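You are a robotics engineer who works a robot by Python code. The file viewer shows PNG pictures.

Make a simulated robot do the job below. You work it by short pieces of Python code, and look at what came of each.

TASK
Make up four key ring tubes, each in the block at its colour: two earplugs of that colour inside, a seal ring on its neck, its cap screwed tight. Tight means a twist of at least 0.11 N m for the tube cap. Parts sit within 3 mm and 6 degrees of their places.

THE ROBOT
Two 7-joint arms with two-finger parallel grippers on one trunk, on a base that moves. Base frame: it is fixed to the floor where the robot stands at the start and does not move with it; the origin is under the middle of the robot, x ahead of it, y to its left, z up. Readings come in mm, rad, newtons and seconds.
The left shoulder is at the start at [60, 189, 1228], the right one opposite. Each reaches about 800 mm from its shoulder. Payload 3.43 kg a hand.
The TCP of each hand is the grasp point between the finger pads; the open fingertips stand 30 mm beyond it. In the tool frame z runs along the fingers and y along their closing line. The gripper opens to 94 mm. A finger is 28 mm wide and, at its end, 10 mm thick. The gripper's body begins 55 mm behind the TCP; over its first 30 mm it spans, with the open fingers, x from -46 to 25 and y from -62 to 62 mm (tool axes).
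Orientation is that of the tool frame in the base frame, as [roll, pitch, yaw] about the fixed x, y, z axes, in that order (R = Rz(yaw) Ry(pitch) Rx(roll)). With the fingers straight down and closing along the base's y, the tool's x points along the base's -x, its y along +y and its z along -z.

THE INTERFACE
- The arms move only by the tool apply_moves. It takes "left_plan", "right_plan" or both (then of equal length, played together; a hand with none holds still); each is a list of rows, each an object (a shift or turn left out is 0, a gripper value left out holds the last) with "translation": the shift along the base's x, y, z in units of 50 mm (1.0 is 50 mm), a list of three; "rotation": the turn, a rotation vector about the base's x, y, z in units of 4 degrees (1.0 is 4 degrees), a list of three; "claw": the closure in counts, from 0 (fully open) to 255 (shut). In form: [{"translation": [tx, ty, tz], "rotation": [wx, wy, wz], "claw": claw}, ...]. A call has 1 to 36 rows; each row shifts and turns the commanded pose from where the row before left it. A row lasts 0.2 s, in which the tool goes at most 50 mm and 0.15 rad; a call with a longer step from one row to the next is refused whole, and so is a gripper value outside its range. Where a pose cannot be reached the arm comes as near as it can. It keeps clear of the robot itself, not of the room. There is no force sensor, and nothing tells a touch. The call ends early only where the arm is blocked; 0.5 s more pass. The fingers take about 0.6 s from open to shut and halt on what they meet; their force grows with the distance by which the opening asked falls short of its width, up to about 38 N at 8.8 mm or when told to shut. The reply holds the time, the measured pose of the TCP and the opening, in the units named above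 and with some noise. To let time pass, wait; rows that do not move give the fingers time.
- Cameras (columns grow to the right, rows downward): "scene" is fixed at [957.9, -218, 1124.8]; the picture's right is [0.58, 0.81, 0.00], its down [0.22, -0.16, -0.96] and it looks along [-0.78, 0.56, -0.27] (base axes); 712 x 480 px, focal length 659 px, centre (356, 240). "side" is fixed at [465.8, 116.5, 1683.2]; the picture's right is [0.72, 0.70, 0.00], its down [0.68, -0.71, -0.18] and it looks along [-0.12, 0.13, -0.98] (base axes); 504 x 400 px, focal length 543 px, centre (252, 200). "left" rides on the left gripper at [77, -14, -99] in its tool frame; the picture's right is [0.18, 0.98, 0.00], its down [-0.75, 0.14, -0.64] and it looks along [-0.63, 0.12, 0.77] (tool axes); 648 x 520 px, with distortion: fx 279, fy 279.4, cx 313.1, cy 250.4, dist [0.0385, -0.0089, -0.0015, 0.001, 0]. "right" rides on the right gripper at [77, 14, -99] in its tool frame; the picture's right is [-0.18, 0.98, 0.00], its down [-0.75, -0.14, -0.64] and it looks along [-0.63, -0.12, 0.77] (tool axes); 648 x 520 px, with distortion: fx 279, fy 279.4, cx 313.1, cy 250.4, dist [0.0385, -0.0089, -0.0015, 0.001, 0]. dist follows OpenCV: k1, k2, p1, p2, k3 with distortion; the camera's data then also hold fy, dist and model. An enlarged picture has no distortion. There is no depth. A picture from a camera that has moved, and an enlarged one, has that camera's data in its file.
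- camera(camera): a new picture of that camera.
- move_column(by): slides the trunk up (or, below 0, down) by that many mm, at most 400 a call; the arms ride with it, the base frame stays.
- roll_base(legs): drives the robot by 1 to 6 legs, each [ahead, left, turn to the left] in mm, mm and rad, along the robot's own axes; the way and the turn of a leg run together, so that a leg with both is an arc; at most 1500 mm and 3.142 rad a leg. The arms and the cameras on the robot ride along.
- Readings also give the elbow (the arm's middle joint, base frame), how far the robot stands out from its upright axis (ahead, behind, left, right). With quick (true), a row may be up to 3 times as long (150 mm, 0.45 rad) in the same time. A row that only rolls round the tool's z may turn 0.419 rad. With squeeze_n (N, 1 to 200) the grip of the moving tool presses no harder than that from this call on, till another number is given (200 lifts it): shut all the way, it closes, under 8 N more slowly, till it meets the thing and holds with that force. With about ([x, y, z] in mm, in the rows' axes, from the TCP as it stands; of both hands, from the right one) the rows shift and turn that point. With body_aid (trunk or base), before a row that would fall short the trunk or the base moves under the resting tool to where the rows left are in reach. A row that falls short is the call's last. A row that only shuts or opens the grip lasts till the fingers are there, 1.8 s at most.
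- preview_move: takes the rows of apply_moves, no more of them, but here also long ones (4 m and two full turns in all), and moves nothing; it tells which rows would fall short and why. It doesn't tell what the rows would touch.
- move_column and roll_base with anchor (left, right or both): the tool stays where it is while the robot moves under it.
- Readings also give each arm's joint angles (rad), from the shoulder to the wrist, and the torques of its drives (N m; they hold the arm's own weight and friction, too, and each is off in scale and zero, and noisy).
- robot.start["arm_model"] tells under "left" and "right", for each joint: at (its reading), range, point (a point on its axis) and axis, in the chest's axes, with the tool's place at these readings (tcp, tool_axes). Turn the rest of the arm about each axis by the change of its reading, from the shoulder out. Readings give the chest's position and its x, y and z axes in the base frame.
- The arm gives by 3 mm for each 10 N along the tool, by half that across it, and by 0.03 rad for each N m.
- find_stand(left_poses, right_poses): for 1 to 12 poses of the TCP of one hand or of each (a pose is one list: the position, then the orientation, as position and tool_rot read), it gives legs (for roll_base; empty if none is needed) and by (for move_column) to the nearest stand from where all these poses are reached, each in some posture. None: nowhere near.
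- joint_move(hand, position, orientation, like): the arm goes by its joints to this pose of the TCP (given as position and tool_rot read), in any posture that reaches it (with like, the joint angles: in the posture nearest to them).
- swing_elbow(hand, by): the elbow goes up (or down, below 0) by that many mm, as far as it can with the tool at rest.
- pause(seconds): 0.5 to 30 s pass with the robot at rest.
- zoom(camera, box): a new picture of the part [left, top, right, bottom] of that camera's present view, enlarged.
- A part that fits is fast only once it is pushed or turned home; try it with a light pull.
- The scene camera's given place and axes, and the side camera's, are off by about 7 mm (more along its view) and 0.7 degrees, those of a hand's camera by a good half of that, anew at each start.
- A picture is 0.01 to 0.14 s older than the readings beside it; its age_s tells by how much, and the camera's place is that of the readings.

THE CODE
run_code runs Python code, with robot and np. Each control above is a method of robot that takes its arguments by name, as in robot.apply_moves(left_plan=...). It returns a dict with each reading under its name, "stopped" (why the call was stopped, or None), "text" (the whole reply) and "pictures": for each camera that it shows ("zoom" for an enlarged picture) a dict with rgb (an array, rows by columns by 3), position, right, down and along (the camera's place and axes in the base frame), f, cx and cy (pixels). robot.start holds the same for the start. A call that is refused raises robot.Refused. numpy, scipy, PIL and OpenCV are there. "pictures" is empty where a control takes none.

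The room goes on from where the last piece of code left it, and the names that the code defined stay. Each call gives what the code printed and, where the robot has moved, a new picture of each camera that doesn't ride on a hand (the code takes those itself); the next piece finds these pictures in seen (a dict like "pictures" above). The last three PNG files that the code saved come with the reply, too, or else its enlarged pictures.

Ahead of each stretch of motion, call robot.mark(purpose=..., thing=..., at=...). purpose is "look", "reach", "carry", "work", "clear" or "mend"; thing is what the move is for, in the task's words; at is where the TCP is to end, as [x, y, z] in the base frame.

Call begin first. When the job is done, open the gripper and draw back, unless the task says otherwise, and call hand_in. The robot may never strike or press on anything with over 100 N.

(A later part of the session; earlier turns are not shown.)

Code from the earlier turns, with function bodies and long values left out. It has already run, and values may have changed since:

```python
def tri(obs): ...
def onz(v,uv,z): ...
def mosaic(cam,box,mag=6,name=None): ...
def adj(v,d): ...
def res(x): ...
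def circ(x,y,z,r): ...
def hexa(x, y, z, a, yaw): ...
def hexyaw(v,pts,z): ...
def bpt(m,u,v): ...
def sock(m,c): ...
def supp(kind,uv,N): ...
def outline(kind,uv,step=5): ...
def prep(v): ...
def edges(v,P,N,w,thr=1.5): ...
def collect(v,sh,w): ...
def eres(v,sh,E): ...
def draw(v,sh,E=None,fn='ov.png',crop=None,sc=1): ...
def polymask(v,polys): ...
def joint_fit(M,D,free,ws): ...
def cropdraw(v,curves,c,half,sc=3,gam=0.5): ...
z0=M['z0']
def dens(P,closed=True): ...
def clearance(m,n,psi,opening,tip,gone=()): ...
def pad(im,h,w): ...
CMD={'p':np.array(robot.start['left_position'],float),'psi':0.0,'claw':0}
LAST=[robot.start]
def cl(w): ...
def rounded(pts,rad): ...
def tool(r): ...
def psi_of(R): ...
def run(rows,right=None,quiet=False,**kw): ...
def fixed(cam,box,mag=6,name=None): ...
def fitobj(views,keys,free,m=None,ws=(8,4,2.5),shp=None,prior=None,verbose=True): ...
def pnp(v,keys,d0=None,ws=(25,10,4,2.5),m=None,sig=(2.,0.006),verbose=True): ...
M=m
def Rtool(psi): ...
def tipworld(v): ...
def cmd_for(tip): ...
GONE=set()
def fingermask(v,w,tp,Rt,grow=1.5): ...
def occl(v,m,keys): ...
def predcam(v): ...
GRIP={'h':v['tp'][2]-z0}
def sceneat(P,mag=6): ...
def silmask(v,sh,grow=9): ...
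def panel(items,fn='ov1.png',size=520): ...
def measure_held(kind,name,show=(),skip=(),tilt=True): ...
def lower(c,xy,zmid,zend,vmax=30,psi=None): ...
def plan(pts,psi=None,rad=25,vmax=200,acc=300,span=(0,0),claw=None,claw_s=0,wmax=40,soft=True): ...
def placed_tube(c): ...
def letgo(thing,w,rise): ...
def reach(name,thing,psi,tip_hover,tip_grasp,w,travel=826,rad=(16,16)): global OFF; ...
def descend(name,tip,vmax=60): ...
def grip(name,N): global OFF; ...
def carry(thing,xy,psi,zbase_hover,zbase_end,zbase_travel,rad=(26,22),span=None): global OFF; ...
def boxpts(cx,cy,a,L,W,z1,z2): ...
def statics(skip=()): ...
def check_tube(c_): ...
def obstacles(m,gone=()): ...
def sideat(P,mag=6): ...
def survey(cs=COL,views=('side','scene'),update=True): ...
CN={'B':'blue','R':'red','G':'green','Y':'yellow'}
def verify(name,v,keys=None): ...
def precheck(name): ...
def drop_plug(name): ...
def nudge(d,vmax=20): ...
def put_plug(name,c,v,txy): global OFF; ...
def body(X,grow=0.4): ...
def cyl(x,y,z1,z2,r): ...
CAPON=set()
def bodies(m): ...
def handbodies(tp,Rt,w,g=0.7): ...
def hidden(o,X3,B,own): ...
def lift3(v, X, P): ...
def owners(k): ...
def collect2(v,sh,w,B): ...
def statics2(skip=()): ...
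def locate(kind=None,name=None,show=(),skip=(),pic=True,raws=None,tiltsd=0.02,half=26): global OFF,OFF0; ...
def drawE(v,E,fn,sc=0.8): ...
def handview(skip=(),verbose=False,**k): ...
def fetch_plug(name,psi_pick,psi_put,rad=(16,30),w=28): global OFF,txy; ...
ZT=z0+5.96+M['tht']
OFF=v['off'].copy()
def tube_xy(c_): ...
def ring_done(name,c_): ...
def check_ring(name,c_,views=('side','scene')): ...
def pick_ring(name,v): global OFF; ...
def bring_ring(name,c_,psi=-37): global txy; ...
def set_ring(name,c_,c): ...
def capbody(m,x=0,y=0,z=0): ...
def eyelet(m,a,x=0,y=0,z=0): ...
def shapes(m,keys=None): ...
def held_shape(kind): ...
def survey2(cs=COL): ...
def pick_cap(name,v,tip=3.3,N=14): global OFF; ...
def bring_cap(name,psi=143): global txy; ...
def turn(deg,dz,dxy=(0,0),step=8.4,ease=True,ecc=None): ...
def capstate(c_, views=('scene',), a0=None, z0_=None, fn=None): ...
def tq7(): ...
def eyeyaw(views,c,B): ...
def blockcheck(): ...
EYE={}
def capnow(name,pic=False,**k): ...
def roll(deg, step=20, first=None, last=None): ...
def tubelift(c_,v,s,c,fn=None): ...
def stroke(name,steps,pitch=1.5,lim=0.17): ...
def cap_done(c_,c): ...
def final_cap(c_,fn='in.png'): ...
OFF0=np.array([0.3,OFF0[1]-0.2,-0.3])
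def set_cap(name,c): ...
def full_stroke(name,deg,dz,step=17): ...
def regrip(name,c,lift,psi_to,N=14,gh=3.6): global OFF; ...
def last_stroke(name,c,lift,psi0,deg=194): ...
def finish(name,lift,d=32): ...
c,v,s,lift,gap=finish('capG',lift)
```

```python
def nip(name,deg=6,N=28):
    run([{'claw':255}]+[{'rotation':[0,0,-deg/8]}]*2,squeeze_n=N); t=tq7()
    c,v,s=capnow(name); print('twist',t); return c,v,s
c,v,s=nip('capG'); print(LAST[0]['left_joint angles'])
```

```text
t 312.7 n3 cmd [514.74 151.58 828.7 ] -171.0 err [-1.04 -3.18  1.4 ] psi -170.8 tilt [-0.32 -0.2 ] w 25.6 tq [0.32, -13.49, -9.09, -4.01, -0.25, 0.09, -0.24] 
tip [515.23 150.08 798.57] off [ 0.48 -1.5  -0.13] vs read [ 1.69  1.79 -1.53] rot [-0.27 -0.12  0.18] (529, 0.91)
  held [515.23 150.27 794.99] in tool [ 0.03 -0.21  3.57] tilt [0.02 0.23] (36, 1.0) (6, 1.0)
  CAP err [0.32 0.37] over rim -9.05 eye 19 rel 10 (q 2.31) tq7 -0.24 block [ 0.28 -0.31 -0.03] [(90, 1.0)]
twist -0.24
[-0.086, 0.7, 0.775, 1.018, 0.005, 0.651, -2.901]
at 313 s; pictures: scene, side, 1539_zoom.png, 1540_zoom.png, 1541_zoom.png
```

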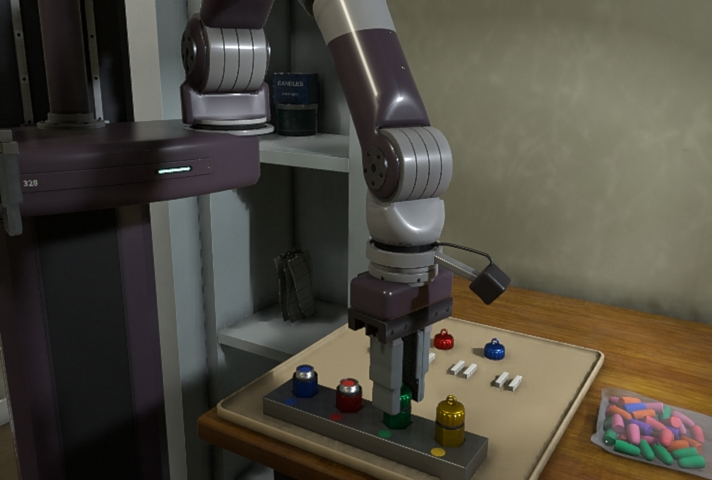

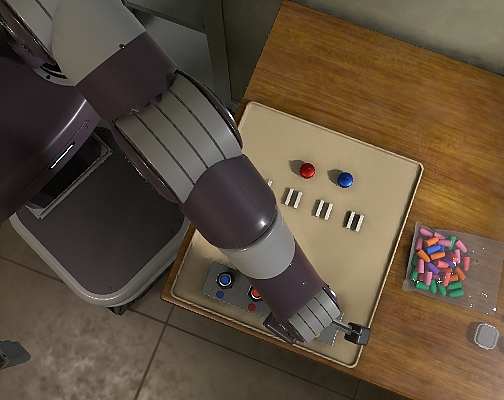

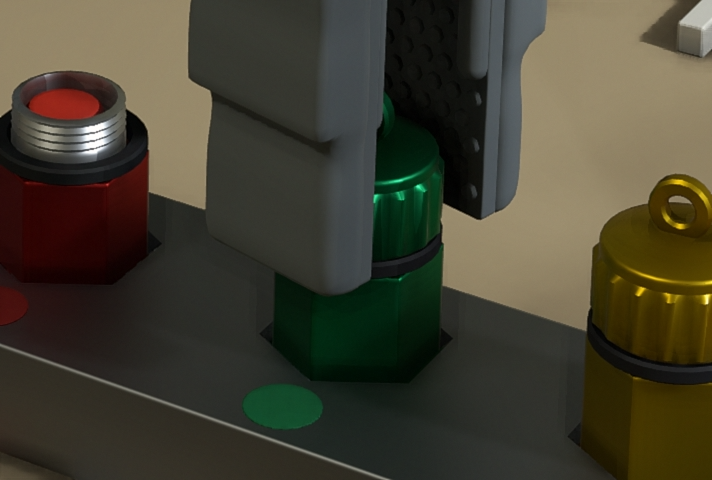

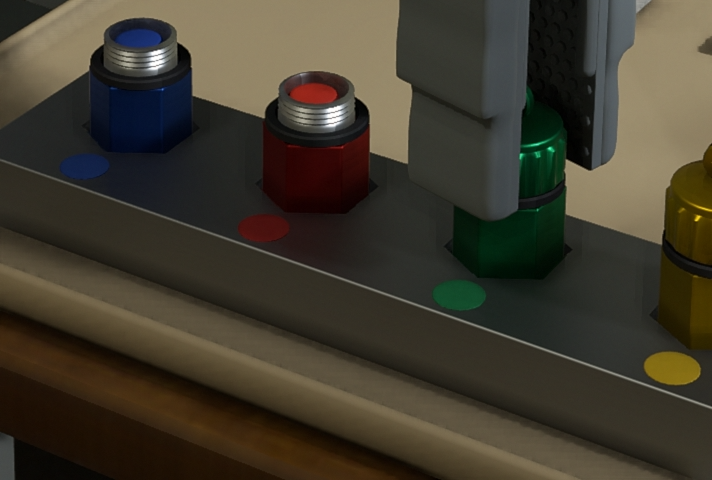

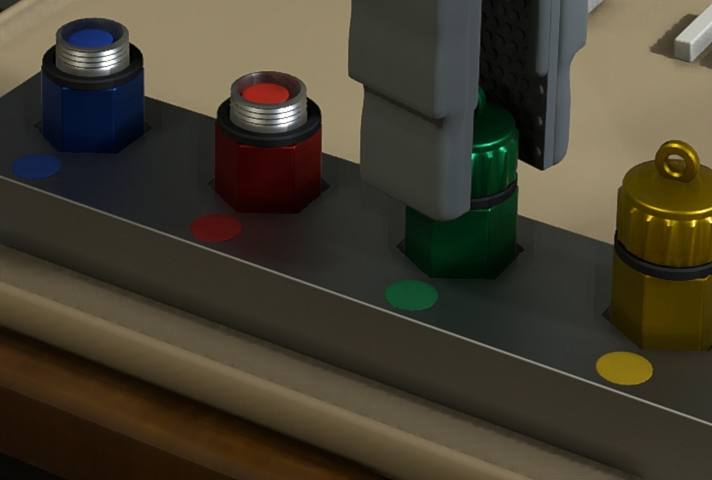

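```python
cap_done('G',c)
OFF0=np.array([0.5,-1.6,0.0])
v=reach('capR','red cap',5,30,3.5,35,travel=833,rad=(12,24)); verify('capR',v)
final_cap('G')
pick_cap('capR',v,tip=3.6)
survey2('RB')
OFF0=np.array([0.3,0.5*(OFF0[1]-1.8),-0.3])
c,v,s=bring_cap('capR',psi=154); print(LAST[0]['left_joint angles'])
```

```text
t 319.2 n28 cmd [378.96 339.04 816.37] 5.0 err [ 0.14 -1.94 -0.27] psi 5.0 tilt [-0.18  0.08] w 35.3 tq [-0.8, -10.27, -8.27, -2.77, -0.06, -0.09, -0.03] 
tip [380.59 338.5  785.23] off [ 1.63 -0.54 -1.13] vs read [ 1.59  1.36 -0.87] rot [ 0.03  0.06 -0.09] (245, 0.97)
  pnp 
  seen capR shift [-0.02  0.03] [(52, 0.88)]
  capped G [-0.06 -0.07] over rim -6.71 eye 28.0 [(18, 0.67), (83, 0.92)]
t 320.7 n6 cmd [378.08 338.21 790.85] 5.0 err [-0.38  0.19  0.75] psi 5.0 tilt [-0.18  0.08] w 35.3 tq [-0.63, -11.39, -7.93, -2.02, 0.05, -0.05, -0.04] 
tip [379.07 337.9  760.47] off [ 0.99 -0.32 -0.38] vs read [ 1.46 -0.54 -1.13] rot [ 0.05  0.12 -0.01] (309, 0.94)
tip over tray 4.10
t 323.0 n1 cmd [378.08 338.21 790.85] 5.0 err [ 0.22 -1.21 -0.15] psi 4.8 tilt [ 0.06 -0.03] w 26.3 tq [-0.99, -11.5, -7.88, -2.02, -0.01, -0.1, 0.01] 
tip [379.25 337.   760.46] off [ 1.17 -1.21 -0.39] vs read [ 0.92  0.02 -0.24] rot [-0.02  0.08 -0.05] (262, 0.96)
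  held [380.02 337.18 756.44] in tool [-0.79  0.11  4.02] tilt [ 0.06 -0.29] (35, 0.94) (31, 1.0)
  tube R [-0.02 -0.35] z 5.95 171 0.95
  tube B [0.15 0.13] z 5.87 147 0.98
t 328.9 n26 cmd [463.55 128.61 841.87] 154.0 err [-0.95 -2.91  0.13] psi 153.8 tilt [0.09 0.06] w 26.3 tq [-0.14, -12.29, -9.12, -3.17, 0.05, -0.07, -0.05] 
tip [464.04 126.55 811.7 ] off [ 0.49 -2.05 -0.16] vs read [ 1.39  0.82 -0.3 ] rot [-0.16 -0.01 -0.26] (523, 0.89)
  held [463.25 126.87 807.65] in tool [-0.85  0.05  4.05] tilt [ 0.39 -0.05] (45, 0.82) (66, 0.94)
err [ 0.11 -0.7 ] over rim 3.61
[-0.155, 0.487, 0.885, 1.23, -0.002, 0.536, 2.841]
at 329 s; pictures: scene, side, in.png, ov1.png
```

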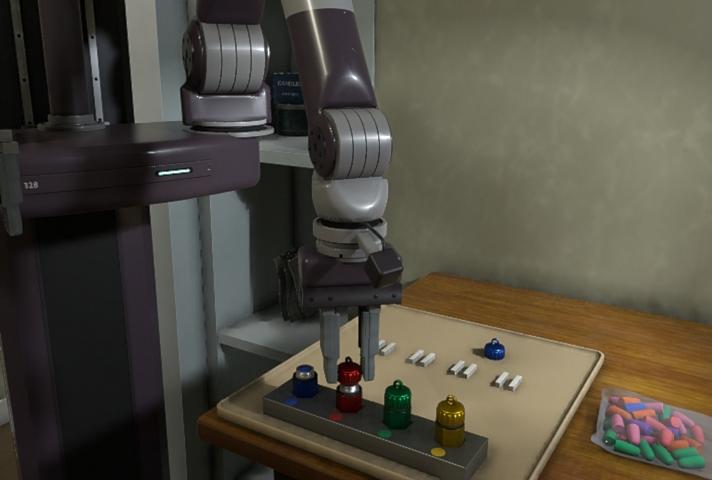

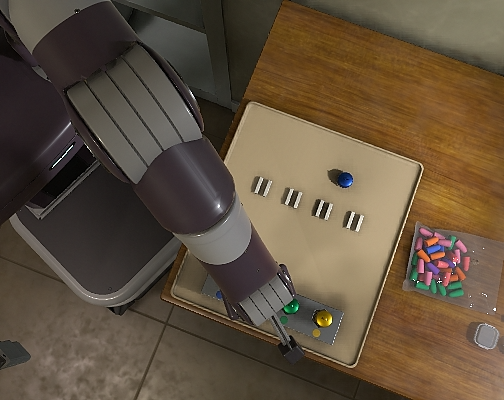

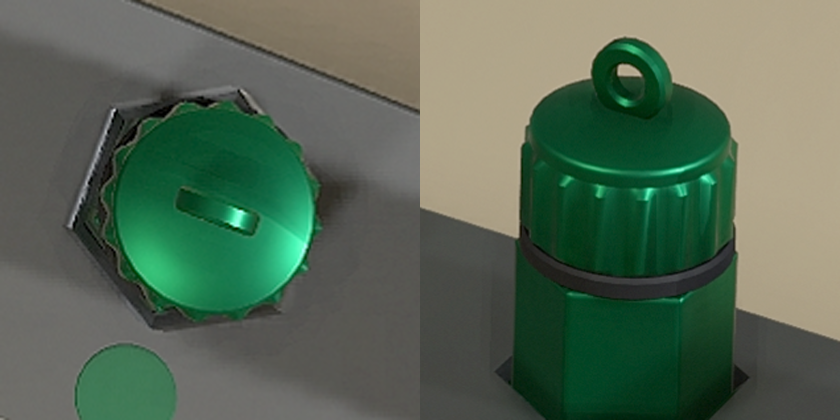

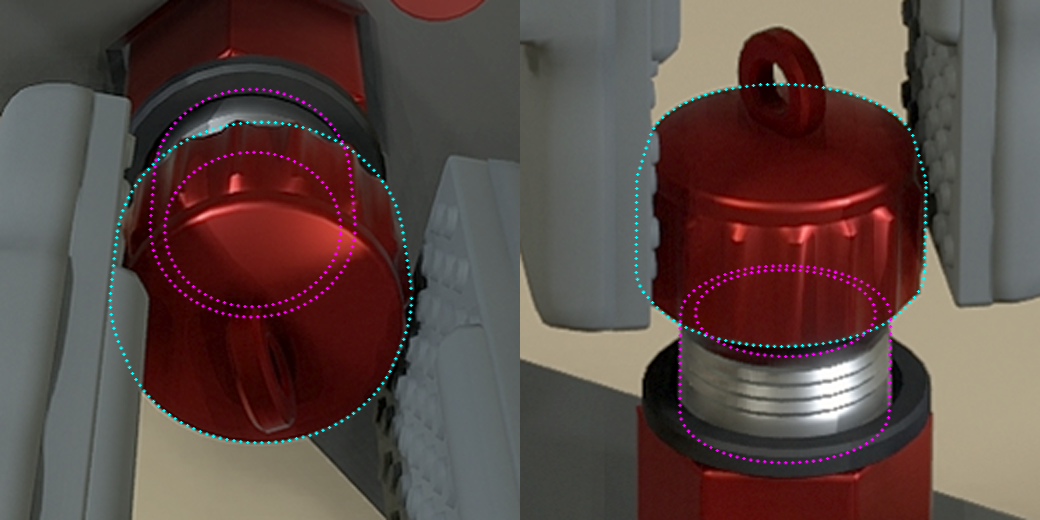

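```python
def three_strokes(name,c,psi0):
    c,v,s=set_cap(name,c); zs=c[2]
    robot.mark(purpose='work',thing=CN[name[3]]+' cap',at=(CMD['p']+[0,0,-1.4]).tolist())
    c,v,s,lift,gap=full_stroke(name,326,-1.3)
    assert gap<4.45, 'thread not caught'
    for i in range(2):
        g0=gap
        c,v,s=regrip(name,c,lift,psi0,gh=4.0)
        c,v,s,lift,gap=full_stroke(name,326,-1.8)
        assert g0-gap>0.6, 'no advance'
    return c,v,s,lift,gap
c,v,s,lift,gap=three_strokes('capR',c,154)
```

```text
t 329.9 n4 cmd [463.45 129.17 834.45] 154.0 err [-1.05 -2.47  2.35] psi 153.8 tilt [0.14 0.16] w 26.3 tq [-1.37, -10.72, -8.36, -3.21, 0.14, -0.07, -0.05] 
tip [464.05 127.57 806.03] off [ 0.6  -1.59  1.58] vs read [ 1.58  0.79 -0.77] rot [-0.09 -0.06 -0.23] (504, 0.88)
  held [463.37 127.92 802.1 ] in tool [-0.77 -0.01  3.94] tilt [ 0.35 -0.14] (42, 0.81) (68, 0.96)
  CAP err [0.24 0.35] over rim -1.95 eye 6 rel 32 (q 1.34) tq7 -0.05 block [ 0.31 -0.31 -0.04] [(94, 1.0)]
t 334.4 n21 cmd [463.45 129.17 833.15] -172.0 err [ 0.75 -3.57  1.65] psi -172.4 tilt [-0.08  0.14] w 26.3 tq [-1.15, -11.53, -9.2, -4.18, -0.07, -0.62, -0.05] 
tip [465.16 128.15 804.52] off [ 1.64 -1.46  1.37] vs read [ 1.    2.48 -0.28] rot [-0.05 -0.2  -0.33] (545, 0.89)
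  held [464.34 127.93 800.85] in tool [-0.86  0.1   3.67] tilt [0.45 0.29] (38, 0.89) (38, 0.87)
  CAP err [1.2  0.36] over rim -3.19 eye 40 rel 32 (q 1.32) tq7 -0.05 block [ 0.34 -0.3  -0.04] [(92, 1.0)]
  tube lift -0.08 shift [0. 0.] turn -0.0 gap cap-ring 4.18 [(63, np.float64(-0.1)), (51, np.float64(2.7)), (41, np.float64(4.2)), (18, np.float64(3.7))]
t 340.0 n19 cmd [462.14 129.13 835.05] 154.0 err [-1.24 -2.33  1.55] psi 153.4 tilt [0.02 0.03] w 26.3 tq [-0.29, -12.65, -8.64, -3.15, -0.17, -0.05, -0.06] 
tip [463.21 127.78 804.72] off [ 1.07 -1.35 -0.33] vs read [ 2.3   0.97 -1.88] rot [-0.13  0.1  -0.57] (492, 0.89)
  held [462.86 128.08 800.88] in tool [-0.44 -0.12  3.84] tilt [-0.23 -0.49] (40, 0.88) (60, 0.87)
  CAP err [-0.28  0.51] over rim -3.16 eye 43 rel 69 (q 1.31) tq7 -0.06 block [ 0.34 -0.29 -0.04] [(98, 1.0)]
t 344.5 n21 cmd [462.14 129.13 833.25] -172.0 err [-1.24 -1.23  0.85] psi -172.4 tilt [ 0.03 -0.2 ] w 25.8 tq [-0.63, -12.25, -8.07, -3.01, -0.12, -0.08, -0.02] 
tip [463.34 128.44 803.58] off [ 1.17 -0.95  0.33] vs read [ 2.43  0.65 -0.52] rot [-0.31 -0.26 -0.27] (532, 0.92)
  held [462.68 128.29 799.5 ] in tool [-0.69  0.03  4.08] tilt [-0.44  0.15] (44, 0.77) (41, 1.0)
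  CAP err [-0.46  0.72] over rim -4.54 eye 92 rel 84 (q 1.18) tq7 -0.02 block [ 0.34 -0.3  -0.04] [(96, 1.0)]
  tube lift 0.29 shift [0. 0.] turn -0.0 gap cap-ring 2.47 [(65, np.float64(0.3)), (76, np.float64(0.3)), (45, np.float64(3.9)), (43, np.float64(3.2))]
t 349.6 n19 cmd [462.05 128.8  833.42] 154.0 err [ 0.65 -2.8   0.18] psi 153.7 tilt [0.04 0.08] w 25.8 tq [-1.29, -12.51, -8.21, -2.33, -0.05, 0.05, 0.06] 
tip [463.68 127.37 803.73] off [ 1.63 -1.43  0.31] vs read [0.96 1.33 0.13] rot [-0.01  0.12 -0.38] (503, 0.89)
  held [463.12 127.66 799.6 ] in tool [-0.62 -0.01  4.12] tilt [-0.16 -0.2 ] (44, 0.82) (57, 0.96)
  CAP err [-0.02  0.09] over rim -4.44 eye 85 rel 111 (q 1.27) tq7 0.06 block [ 0.35 -0.31 -0.06] [(87, 1.0)]
t 354.3 n21 cmd [462.05 128.8  831.62] -172.0 err [ 0.45 -1.7   2.98] psi -172.6 tilt [0.11 0.05] w 25.8 tq [-0.14, -11.63, -7.93, -2.65, -0.15, -0.15, -0.02] 
tip [463.98 128.22 802.45] off [ 1.88 -0.94  0.83] vs read [ 1.42  1.09 -2.15] rot [-0.1  -0.36 -0.49] (524, 0.9)
  held [463.09 128.   797.99] in tool [-0.94  0.09  4.45] tilt [-0.24  0.06] (38, 0.97) (37, 0.97)
  CAP err [-0.05  0.43] over rim -6.05 eye 122 rel 114 (q 1.12) tq7 -0.02 block [ 0.36 -0.31 -0.04] [(88, 1.0)]
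  tube lift 0.04 shift [0. 0.] turn -0.0 gap cap-ring 1.20 [(59, np.float64(0.0)), (60, np.float64(0.0)), (22, np.float64(3.0)), (18, np.float64(4.1))]
at 354 s; pictures: scene, side, ov1.png
```

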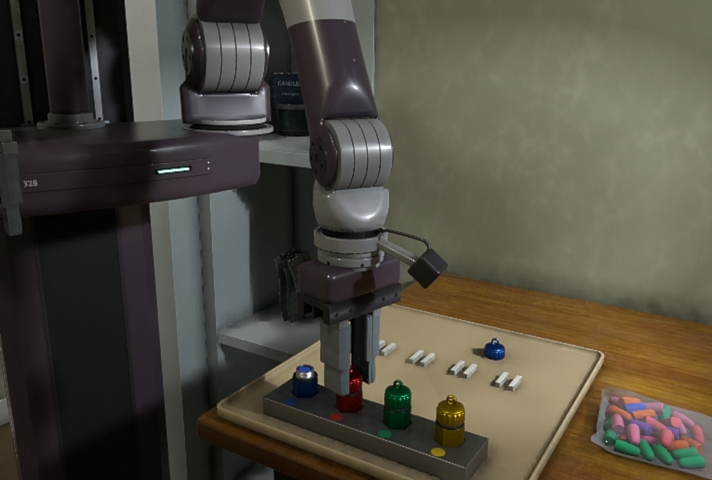

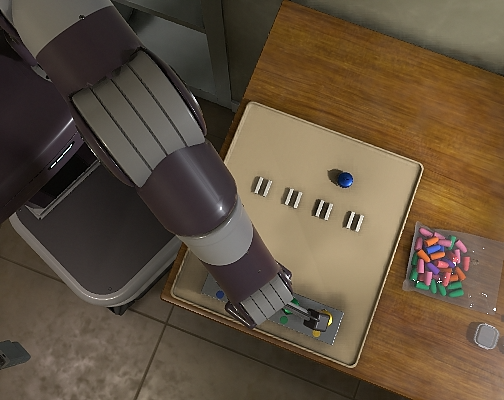

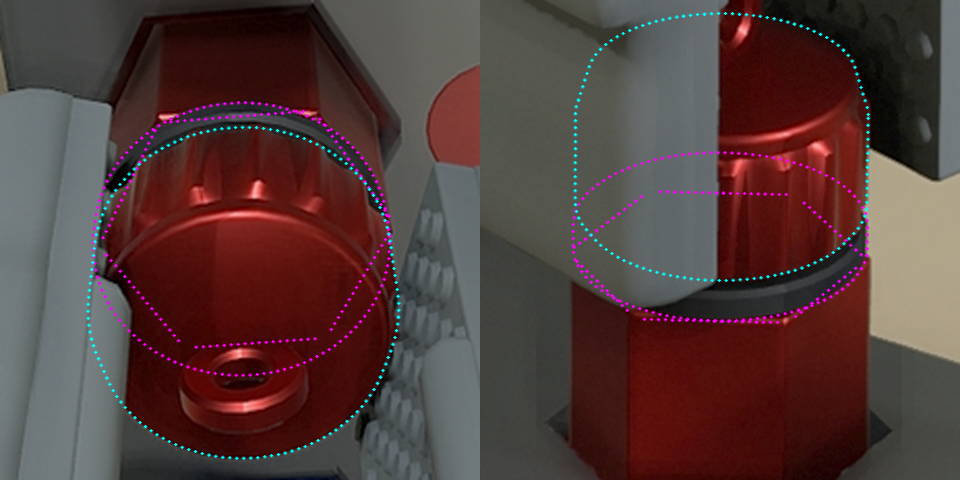

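```python
def last_stroke(name,c,lift,psi0,deg=196,N=26):
    c,v,s=regrip(name,c,lift,psi0,N=N,gh=4.0); a0=(EYE['rel']+CMD['psi'])%180; a0s=eyeyaw([v,s],c,handbodies(v['tp'],v['Rt'],25.5))
    c,v,s,lift,gap=full_stroke(name,deg,-1.2,step=14); a1s=eyeyaw([v,s],c,handbodies(v['tp'],v['Rt'],25.5))
    print('eye',a0s,a1s,'slip',(a1s[0]-(a0s[0]-deg)+90)%180-90,'twist',tq7())
    return c,v,s,lift,gap
c,v,s,lift,gap=last_stroke('capR',c,lift,154)
```

```text
t 359.1 n19 cmd [461.56 128.72 832.15] 154.0 err [-0.36 -2.62 -0.05] psi 153.8 tilt [-0.24  0.16] w 26.1 tq [-0.9, -12.78, -9.3, -3.14, 0.02, -0.05, -0.07] 
tip [463.3  126.8  801.38] off [ 1.73 -1.92 -0.77] vs read [ 2.22  0.62 -0.72] rot [ 0.01  0.26 -0.36] (446, 0.87)
  held [462.8  127.1  798.49] in tool [-0.56 -0.05  2.89] tilt [-0.39 -0.71] (42, 0.86) (66, 0.97)
  CAP err [-0.34 -0.47] over rim -5.55 eye 105 rel 131 (q 1.25) tq7 -0.07 block [ 0.35 -0.32 -0.05] [(86, 1.0)]
t 362.5 n15 cmd [461.56 128.72 830.95] -42.0 err [-0.76 -1.02  2.25] psi -42.2 tilt [0.06 0.15] w 26.0 tq [-1.37, -11.63, -7.55, -2.29, -0.11, 0.02, -0.28] 
tip [461.85 129.03 801.51] off [ 1.22 -0.32  0.56] vs read [ 1.02  1.25 -1.69] rot [ 0.01 -0.23 -0.43] (494, 0.89)
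  held [462.92 128.12 798.52] in tool [-1.39  0.04  3.  ] tilt [-0.43  0.23] (39, 0.79) (62, 0.98)
  CAP err [-0.22  0.55] over rim -5.52 eye 109 rel 151 (q 1.45) tq7 -0.28 block [ 0.35 -0.34 -0.06] [(93, 1.0)]
  tube lift 1.31 shift [0. 0.] turn 0.0 gap cap-ring 0.46 [(70, np.float64(1.3)), (64, np.float64(1.3)), (67, np.float64(1.3)), (40, np.float64(4.9))]
eye (102.0, 1.15) (106.0, 1.37) slip 20.0 twist -0.28
at 362 s; pictures: scene, side, ov1.png
```

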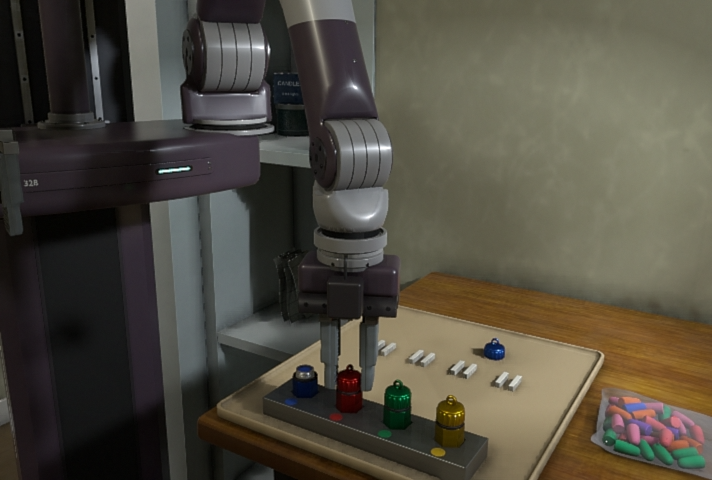

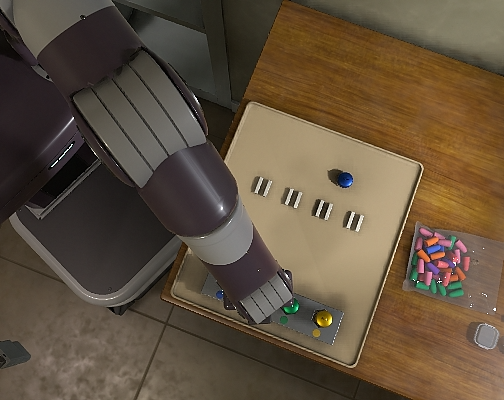

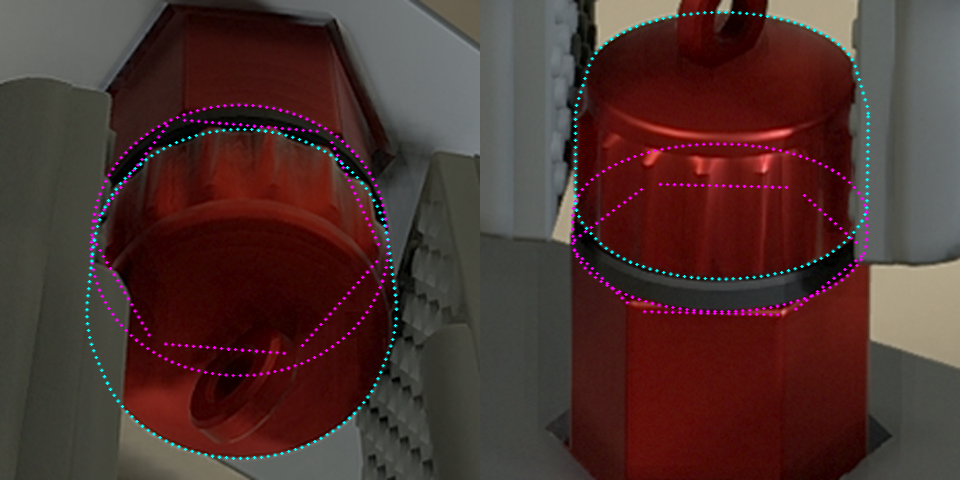

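```python
run([{'translation':[0,0,-1.4/50]}])
cap_done('R',c)
OFF0=np.array([1.1,-1.0,-0.3])
v=reach('capB','blue cap',65,30,3.5,36,travel=833,rad=(12,24)); verify('capB',v)
final_cap('R')
pick_cap('capB',v,tip=3.6)
survey2('B')
OFF0=np.array([0.7,0.5*(OFF0[1]-1.8),-0.3])
c,v,s=bring_cap('capB',psi=150); print(LAST[0]['left_joint angles'])
```

```text
t 362.7 n1 cmd [460.64 129.35 829.55] -42.0 err [ 0.16 -1.75  3.65] psi -42.4 tilt [0.01 0.27] w 26.1 tq [-1.73, -9.24, -7.11, -2.26, 0.02, -0.01, -0.23] 
t 367.8 n20 cmd [436.54 372.05 816.67] 65.0 err [-0.14 -0.45  1.23] psi 64.3 tilt [-0.11 -0.14] w 35.9 tq [-0.49, -12.58, -8.83, -3.42, 0.0, 0.02, -0.03] 
tip [437.39 371.51 786.57] off [ 0.85 -0.54 -0.09] vs read [ 1.05 -0.02 -1.33] rot [-0.1   0.16 -0.67] (309, 0.96)
  pnp 
  seen capB shift [-0.03  0.03] [(56, 0.93)]
  capped R [-0.17  0.1 ] over rim -6.83 eye 109.0 [(34, 0.88), (78, 0.95)]
t 369.5 n6 cmd [436.74 371.69 790.1 ] 65.0 err [ 0.06 -1.59  1.9 ] psi 64.3 tilt [-0.11 -0.14] w 35.9 tq [-0.61, -12.84, -8.48, -3.19, 0.01, -0.05, -0.01] 
tip [438.31 371.41 760.07] off [ 1.57 -0.29 -0.03] vs read [ 1.56  1.38 -1.93] rot [-0.2   0.16 -0.68] (452, 0.97)
tip over tray 3.71
t 371.0 n1 cmd [436.74 371.69 790.1 ] 65.0 err [ 0.26 -1.29  1.  ] psi 64.6 tilt [-0.21  0.04] w 26.2 tq [-0.21, -13.03, -8.4, -3.14, 0.07, -0.02, -0.09] 
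tip [438.02 370.66 759.82] off [ 1.29 -1.03 -0.28] vs read [ 1.13  0.24 -1.28] rot [-0.14  0.27 -0.33] (400, 0.97)
  held [438.05 370.75 756.24] in tool [-0.11  0.    3.58] tilt [0.17 0.21] (35, 0.91) (24, 1.0)
  tube B [0.19 0.1 ] z 5.87 149 0.97
t 375.1 n19 cmd [411.26 107.36 841.42] 150.0 err [-1.86 -2.66  1.88] psi 149.6 tilt [-0.17  0.06] w 26.2 tq [-1.0, -10.46, -8.45, -2.76, -0.03, -0.13, 0.03] 
tip [411.67 105.91 812.39] off [ 0.41 -1.45  0.97] vs read [ 2.36  1.18 -0.91] rot [-0.15  0.13 -0.46] (507, 0.9)
  held [411.33 106.09 808.44] in tool [-0.39  0.    3.95] tilt [ 0.27 -0.11] (43, 0.79) (66, 0.97)
err [-0.53 -0.04] over rim 4.40
[-0.236, 0.325, 1.023, 1.356, -0.002, 0.438, 2.848]
at 375 s; pictures: scene, side, in.png, ov1.png
```

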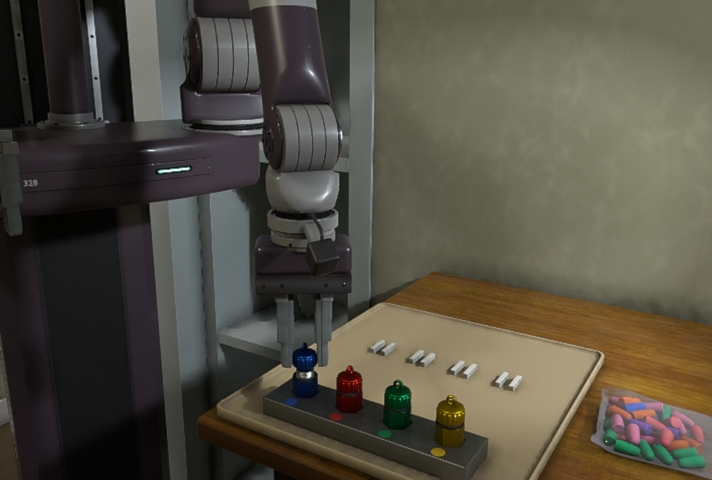

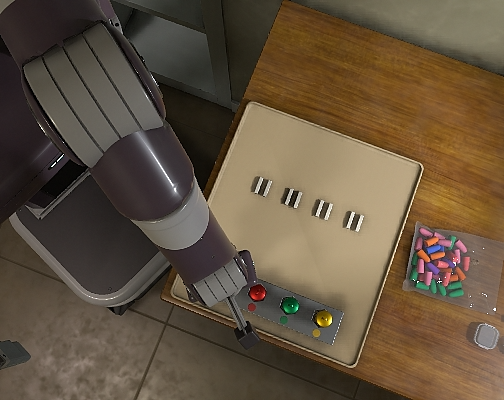

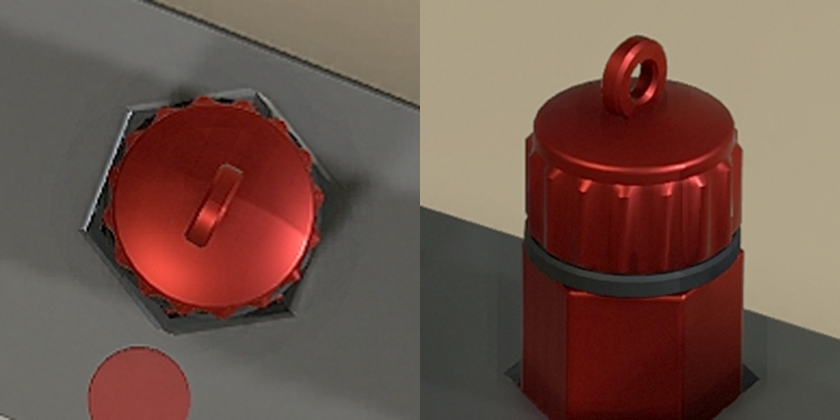

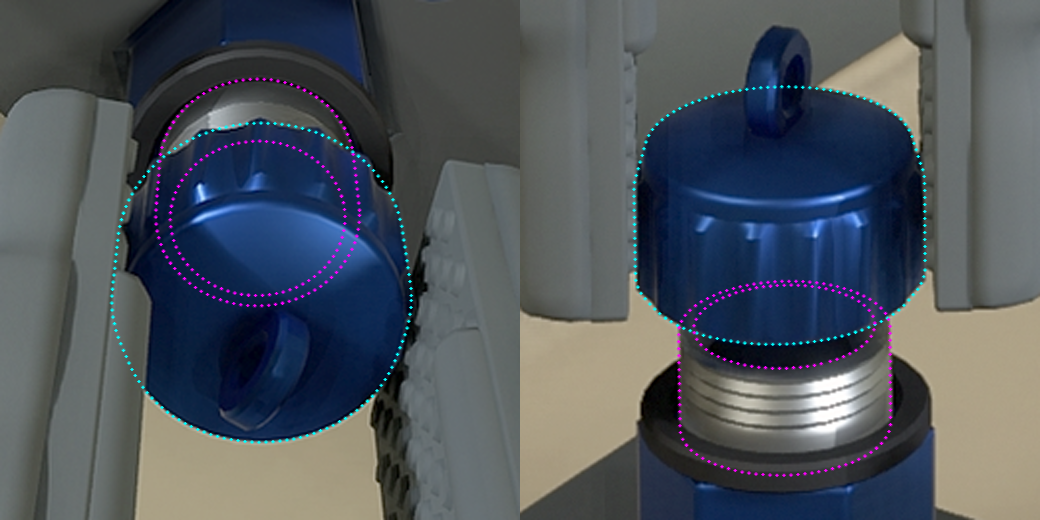

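```python
c,v,s,lift,gap=three_strokes('capB',c,150)
```

```text
t 376.1 n4 cmd [411.69 107.39 833.22] 150.0 err [-0.59 -2.89  4.08] psi 149.5 tilt [-0.17  0.06] w 26.2 tq [-0.13, -8.75, -6.31, -2.05, 0.07, -0.31, -0.09] 
tip [412.48 105.95 805.54] off [ 0.79 -1.44  2.32] vs read [ 1.46  1.42 -1.76] rot [-0.14  0.18 -0.49] (469, 0.89)
  held [412.21 106.06 801.81] in tool [-0.28  0.02  3.73] tilt [ 0.53 -0.31] (45, 0.89) (66, 0.97)
  CAP err [ 0.35 -0.07] over rim -2.23 eye 131 rel 161 (q 1.25) tq7 -0.09 block [ 0.33 -0.34 -0.06] [(90, 1.0)]
t 380.7 n21 cmd [411.69 107.39 831.92] -176.0 err [-0.69 -2.19  0.98] psi -176.6 tilt [-0.23 -0.05] w 25.7 tq [-0.11, -10.07, -8.08, -2.77, -0.1, -0.17, -0.08] 
tip [412.42 106.32 802.85] off [ 0.7  -1.23  0.93] vs read [ 1.54  1.15 -0.05] rot [-0.18 -0.05 -0.48] (464, 0.91)
  held [411.46 106.16 800.37] in tool [-0.97  0.1   2.48] tilt [0.04 0.11] (43, 0.81) (26, 0.85)
  CAP err [-0.41  0.03] over rim -3.67 eye 167 rel 163 (q 1.23) tq7 -0.08 block [ 0.39 -0.3  -0.05] [(88, 1.0)]
  tube lift -0.02 shift [0. 0.] turn -0.0 gap cap-ring 3.66 [(85, np.float64(-0.0)), (85, np.float64(-0.0)), (25, np.float64(2.8)), (43, np.float64(4.1))]
t 386.3 n19 cmd [411.18 107.45 834.57] 150.0 err [-0.78 -2.05  1.33] psi 149.7 tilt [0.02 0.03] w 25.8 tq [-0.91, -9.6, -7.65, -2.36, -0.01, 0.01, 0.05] 
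tip [412.02 106.28 804.63] off [ 0.84 -1.18  0.06] vs read [ 1.61  0.86 -1.27] rot [-0.19  0.06 -0.37] (448, 0.87)
  held [411.43 106.59 800.72] in tool [-0.67  0.02  3.9 ] tilt [0.   0.52] (44, 0.93) (57, 0.89)
  CAP err [-0.44  0.46] over rim -3.32 eye 166 rel 16 (q 1.73) tq7 0.05 block [ 0.38 -0.3  -0.06] [(90, 1.0)]
t 391.1 n21 cmd [411.18 107.45 832.77] -176.0 err [ 0.12 -3.35  1.43] psi -176.6 tilt [-0.13  0.2 ] w 25.8 tq [-0.52, -10.21, -9.01, -3.58, 0.02, -0.39, 0.01] 
tip [412.4  106.23 803.13] off [ 1.14 -1.6   0.36] vs read [ 1.17  2.03 -1.07] rot [-0.03 -0.1  -0.57] (457, 0.92)
  held [411.76 106.1  799.42] in tool [-0.66  0.09  3.71] tilt [0.39 0.34] (45, 0.82) (37, 1.0)
  CAP err [-0.1  -0.03] over rim -4.63 eye 23 rel 19 (q 1.58) tq7 0.01 block [ 0.38 -0.3  -0.05] [(85, 1.0)]
  tube lift 0.00 shift [0. 0.] turn 0.0 gap cap-ring 2.69 [(72, np.float64(-0.0)), (73, np.float64(0.0)), (46, np.float64(3.6)), (39, np.float64(4.2))]
t 396.4 n19 cmd [410.94 107.54 833.61] 150.0 err [-0.44 -0.04  1.59] psi 149.6 tilt [ 0.   -0.11] w 26.3 tq [-0.22, -10.5, -8.88, -3.23, -0.06, -0.04, -0.01] 
tip [412.35 106.61 803.95] off [ 1.42 -0.93  0.34] vs read [ 1.85 -0.84 -1.25] rot [-0.31  0.01 -0.45] (453, 0.87)
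  held [411.48 107.03 799.79] in tool [-0.98  0.06  4.16] tilt [-0.41  1.18] (38, 0.76) (58, 0.97)
  CAP err [-0.38  0.9 ] over rim -4.25 eye 7 rel 37 (q 1.22) tq7 -0.01 block [ 0.37 -0.29 -0.06] [(87, 1.0)]
t 401.0 n21 cmd [410.94 107.54 831.81] -176.0 err [-0.04 -2.74  1.59] psi -176.7 tilt [ 0.19 -0.31] w 26.0 tq [-0.05, -10.47, -8.18, -2.05, -0.05, 0.09, 0.02] 
tip [412.75 106.47 802.34] off [ 1.69 -1.64  0.53] vs read [ 1.75  1.83 -1.06] rot [-0.45 -0.05 -0.49] (307, 0.79)
  held [411.8  106.36 798.42] in tool [-0.96  0.01  3.92] tilt [0.33 0.42] (41, 0.98) (28, 0.96)
  CAP err [-0.06  0.23] over rim -5.62 eye 62 rel 58 (q 1.29) tq7 0.02 block [ 0.35 -0.25 -0.07] [(91, 1.0)]
  tube lift 0.45 shift [0. 0.] turn -0.0 gap cap-ring 1.26 [(79, np.float64(0.4)), (80, np.float64(0.4)), (43, np.float64(3.9)), (40, np.float64(5.1))]
at 401 s; pictures: scene, side, ov1.png
```

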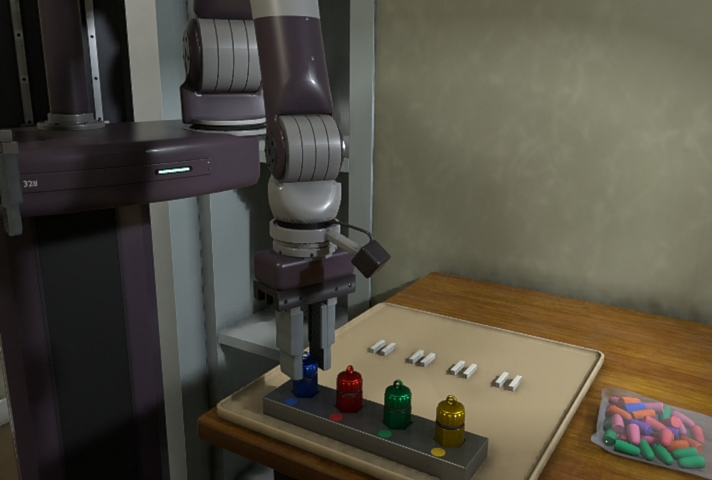

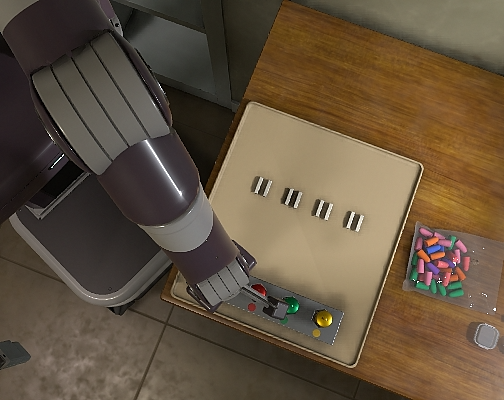

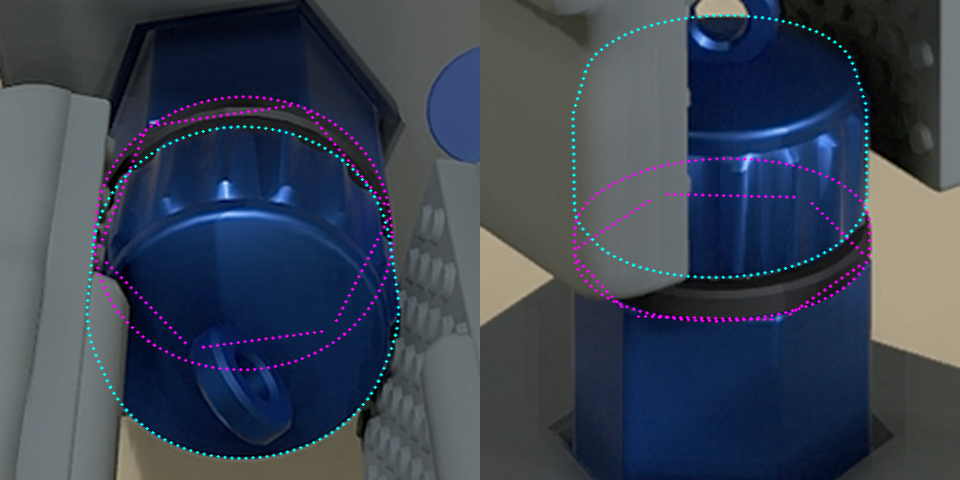

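```python
c,v,s,lift,gap=last_stroke('capB',c,lift,150,deg=198)
```

```text
t 405.8 n19 cmd [410.47 107.52 832.18] 150.0 err [ 0.23 -1.12  2.62] psi 149.5 tilt [-0.1  -0.18] w 26.0 tq [0.07, -11.08, -8.4, -2.61, -0.06, -0.07, -0.03] 
tip [411.67 107.1  802.23] off [ 1.2  -0.42  0.05] vs read [ 1.03  0.8  -2.57] rot [-0.37  0.14 -0.6 ] (456, 0.89)
  held [412.11 106.77 798.18] in tool [0.54 0.04 4.05] tilt [0.67 0.76] (40, 0.82) (63, 0.98)
  CAP err [0.25 0.64] over rim -5.86 eye 58 rel 88 (q 1.40) tq7 -0.03 block [ 0.37 -0.25 -0.08] [(90, 1.0)]
t 409.4 n16 cmd [410.47 107.52 830.98] -48.0 err [-0.37 -2.12  2.42] psi -48.8 tilt [-0.04  0.19] w 25.9 tq [-0.39, -9.95, -8.16, -2.64, -0.08, -0.16, -0.14] 
tip [411.7  105.57 801.69] off [ 0.39 -1.28  0.71] vs read [ 1.62  0.07 -1.71] rot [-0.03 -0.23 -0.74] (322, 0.93)
  held [411.47 106.04 797.84] in tool [0.52 0.13 3.85] tilt [-0.44  0.2 ] (43, 0.84) (47, 1.0)
  CAP err [-0.39 -0.09] over rim -6.20 eye 52 rel 100 (q 1.23) tq7 -0.14 block [ 0.36 -0.23 -0.08] [(91, 1.0)]
  tube lift 0.60 shift [0. 0.] turn -0.0 gap cap-ring 0.52 [(59, np.float64(0.6)), (65, np.float64(0.6)), (70, np.float64(0.6)), (35, np.float64(4.3))]
eye (62.0, 1.28) (56.0, 1.34) slip 12.0 twist -0.14
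at 409 s; pictures: scene, side, ov1.png
```

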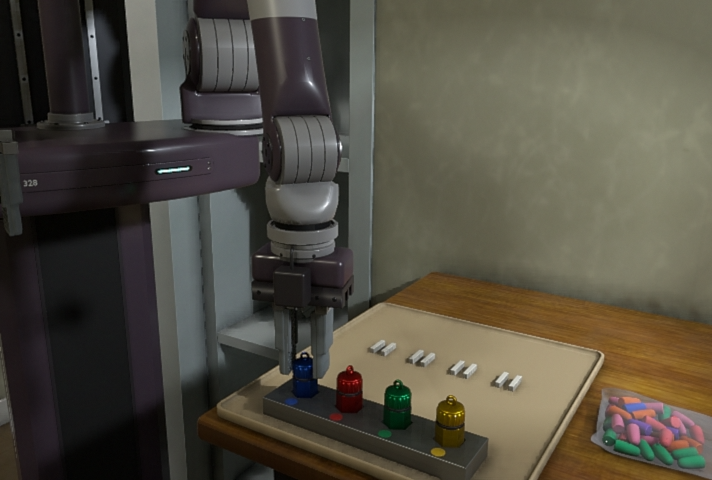

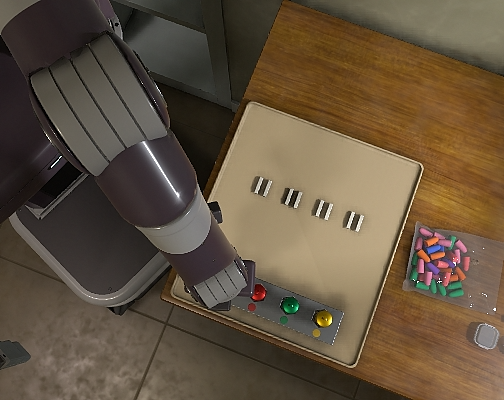

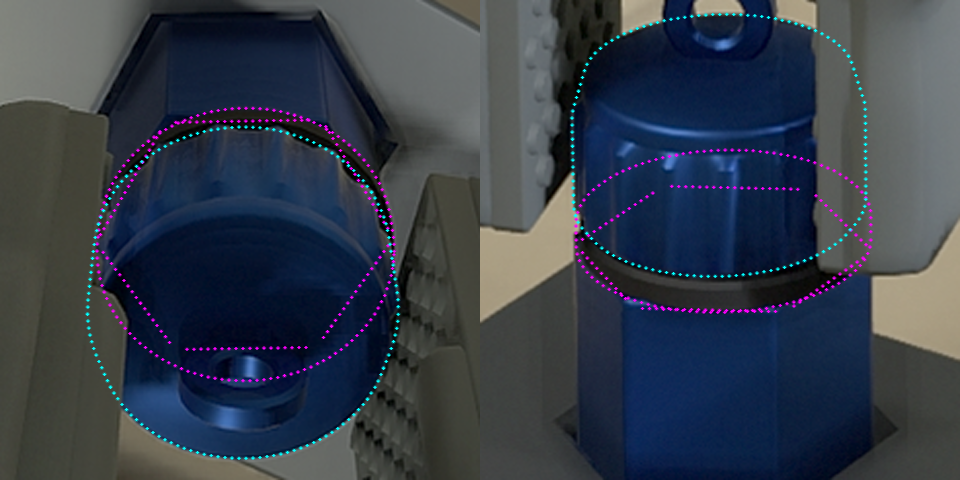

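```python
run([{'rotation':[0,0,-1.1],'translation':[0,0,-0.3/50]}]*2,squeeze_n=28)
c,v,s=capnow('capB',pic=True); print(eyeyaw([v,s],c,handbodies(v['tp'],v['Rt'],25.5)))
```

```text
t 410.3 n2 cmd [411.31 106.85 830.38] -56.8 err [-0.71 -1.95  2.82] psi -57.3 tilt [ 0.02 -0.19] w 25.5 tq [-0.37, -9.88, -8.05, -2.57, -0.3, -0.11, -0.26] 
tip [412.39 104.77 801.4 ] off [ 1.08 -2.08  1.03] vs read [ 1.78 -0.03 -1.8 ] rot [-0.3  -0.27 -0.45] (474, 0.93)
  held [411.62 106.16 797.77] in tool [1.62 0.1  3.62] tilt [-0.3   0.34] (47, 0.79) (35, 0.97)
  CAP err [-0.25  0.03] over rim -6.27 eye 49 rel 106 (q 1.34) tq7 -0.26 block [ 0.36 -0.22 -0.07] [(93, 1.0)]
(50.0, 1.29)
at 410 s; pictures: scene, side, ov1.png
```

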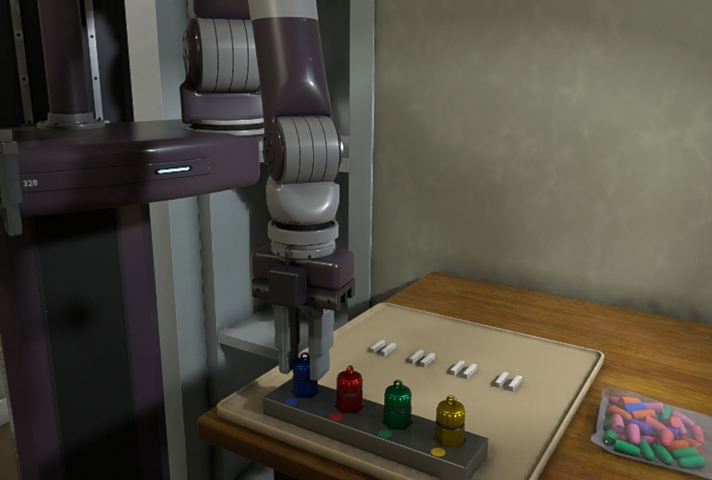

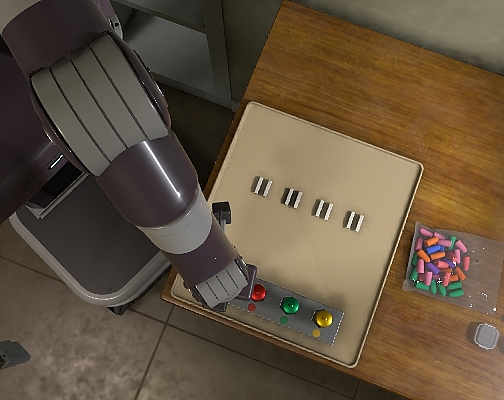

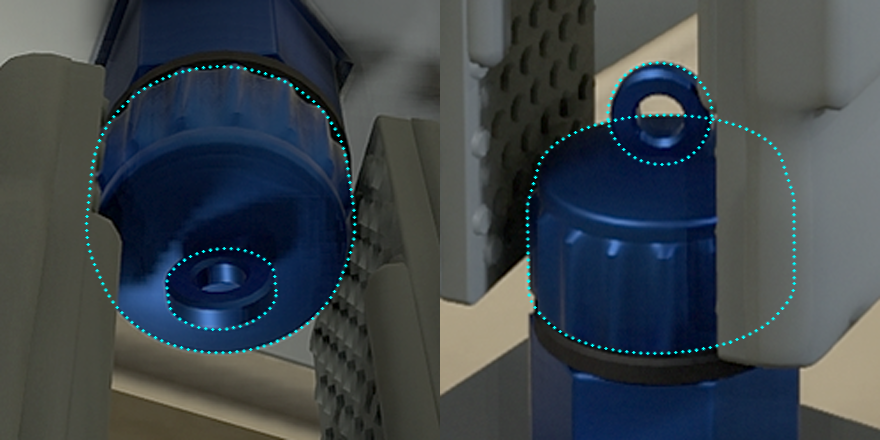

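```python
cap_done('B',c)
xy=tube_xy('Y'); zc=ZT-6.7; OFF=np.array([0.3,-1.6,0.0]); p0=CMD['p'].copy()
robot.mark(purpose='reach',thing='yellow cap',at=[xy[0],xy[1],zc+3.8+30])
top=cmd_for([xy[0],xy[1],836]); rise=top[2]-p0[2]
run(plan([[p0[0],p0[1],top[2]],top,cmd_for([xy[0],xy[1],zc+4.2])],psi=-30,rad=[14,14],span=(20,20)))
GONE.discard('capY'); CAPON.discard('Y'); M['capYz']=zc-z0
w=handview(skip=['neckY','noutY']); print('tip-cap',w['tp']-[xy[0],xy[1],zc])
GONE.add('capY'); CAPON.add('Y')
assert np.hypot(*(w['tp'][:2]-xy))<1.8 and 2<w['tp'][2]-zc<6
robot.mark(purpose='work',thing='yellow cap',at=CMD['p'].tolist())
GRIP['h']=w['tp'][2]-zc; GRIP['o']=np.zeros(3)
d=np.r_[0.7*(xy-w['tp'][:2]),0]
run([{'claw':255,'translation':(d/50).tolist()},{'claw':255}]+[{'rotation':[0,0,-1.1]}]*3,squeeze_n=28)
c,v,s=capnow('capY',pic=True); print(eyeyaw([v,s],c,handbodies(v['tp'],v['Rt'],25.5)))
```

```text
t 414.2 n15 cmd [565.71 173.06 831.54] -30.0 err [-0.21 -2.56  2.66] psi -30.8 tilt [ 0.05 -0.14] w 36.4 tq [-1.15, -15.64, -9.08, -3.87, -0.01, -0.13, -0.04] 
tip [566.72 171.36 801.66] off [ 1.   -1.69  0.12] vs read [ 1.19  0.94 -2.54] rot [ 0.12  0.07 -0.49] (323, 0.79)
tip-cap [ 0.7  -0.09  4.32]
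t 416.0 n5 cmd [565.22 173.12 831.54] -43.2 err [-0.12 -1.82  1.76] psi -43.6 tilt [-0.02  0.06] w 25.2 tq [-1.97, -15.3, -9.89, -4.41, 0.16, -0.02, -0.1] 
tip [565.87 171.9  801.8 ] off [ 0.65 -1.22  0.26] vs read [ 0.78  0.56 -1.5 ] rot [ 0.14 -0.07 -0.43] (356, 0.78)
  held [566.22 171.59 797.4 ] in tool [-0.47  0.01  4.4 ] tilt [0.19 0.01] (51, 0.78) (71, 0.94)
  CAP err [0.21 0.13] over rim -6.64 eye 32 rel 75 (q 1.25) tq7 -0.1 block [ 0.35 -0.24 -0.09] [(96, 1.0)]
(25.0, 1.3)
at 416 s; pictures: scene, side, ov1.png
```

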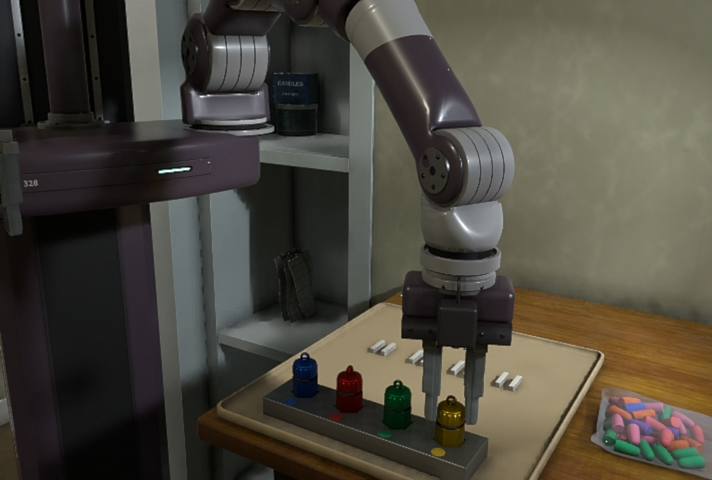

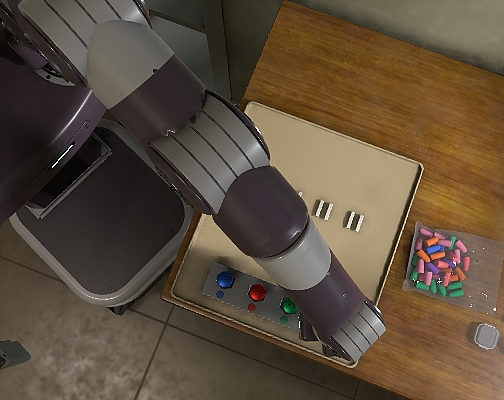

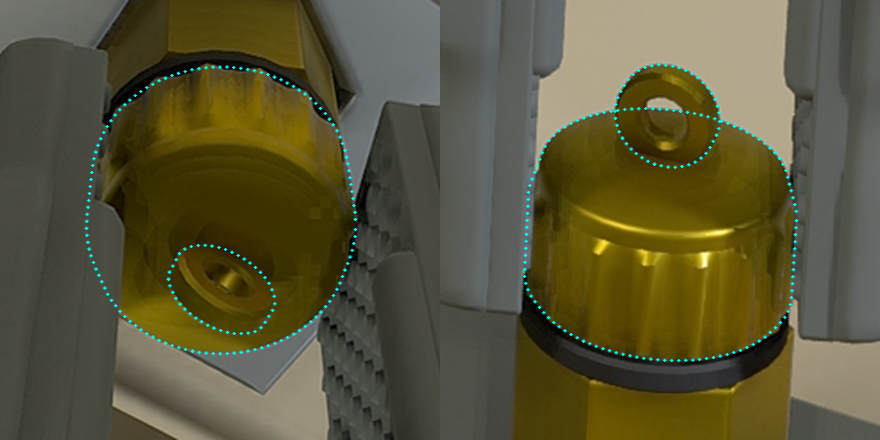

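```python
for i in range(2):
    run([{'rotation':[0,0,-1.4]}],squeeze_n=28)
    if tq7()<-0.2: break
c,v,s=capnow('capY',pic=True); print(eyeyaw([v,s],c,handbodies(v['tp'],v['Rt'],25.5)))
```

```text
t 416.6 n1 cmd [565.22 173.12 831.54] -48.8 err [ 0.38 -4.12  1.16] psi -49.3 tilt [-0.3   0.12] w 25.2 tq [-0.74, -15.44, -10.44, -5.26, -0.26, -0.28, -0.24] 
tip [566.32 171.48 802.06] off [ 1.1  -1.63  0.52] vs read [ 0.88  2.42 -0.64] rot [ 0.12 -0.13 -0.28] (372, 0.84)
  held [566.27 171.55 797.39] in tool [ 0.08 -0.01  4.68] tilt [0.24 0.06] (50, 0.74) (62, 0.98)
  CAP err [0.26 0.09] over rim -6.66 eye 30 rel 79 (q 1.21) tq7 -0.24 block [ 0.35 -0.24 -0.09] [(99, 1.0)]
(28.0, 1.29)
at 417 s; pictures: scene, side, ov1.png
```

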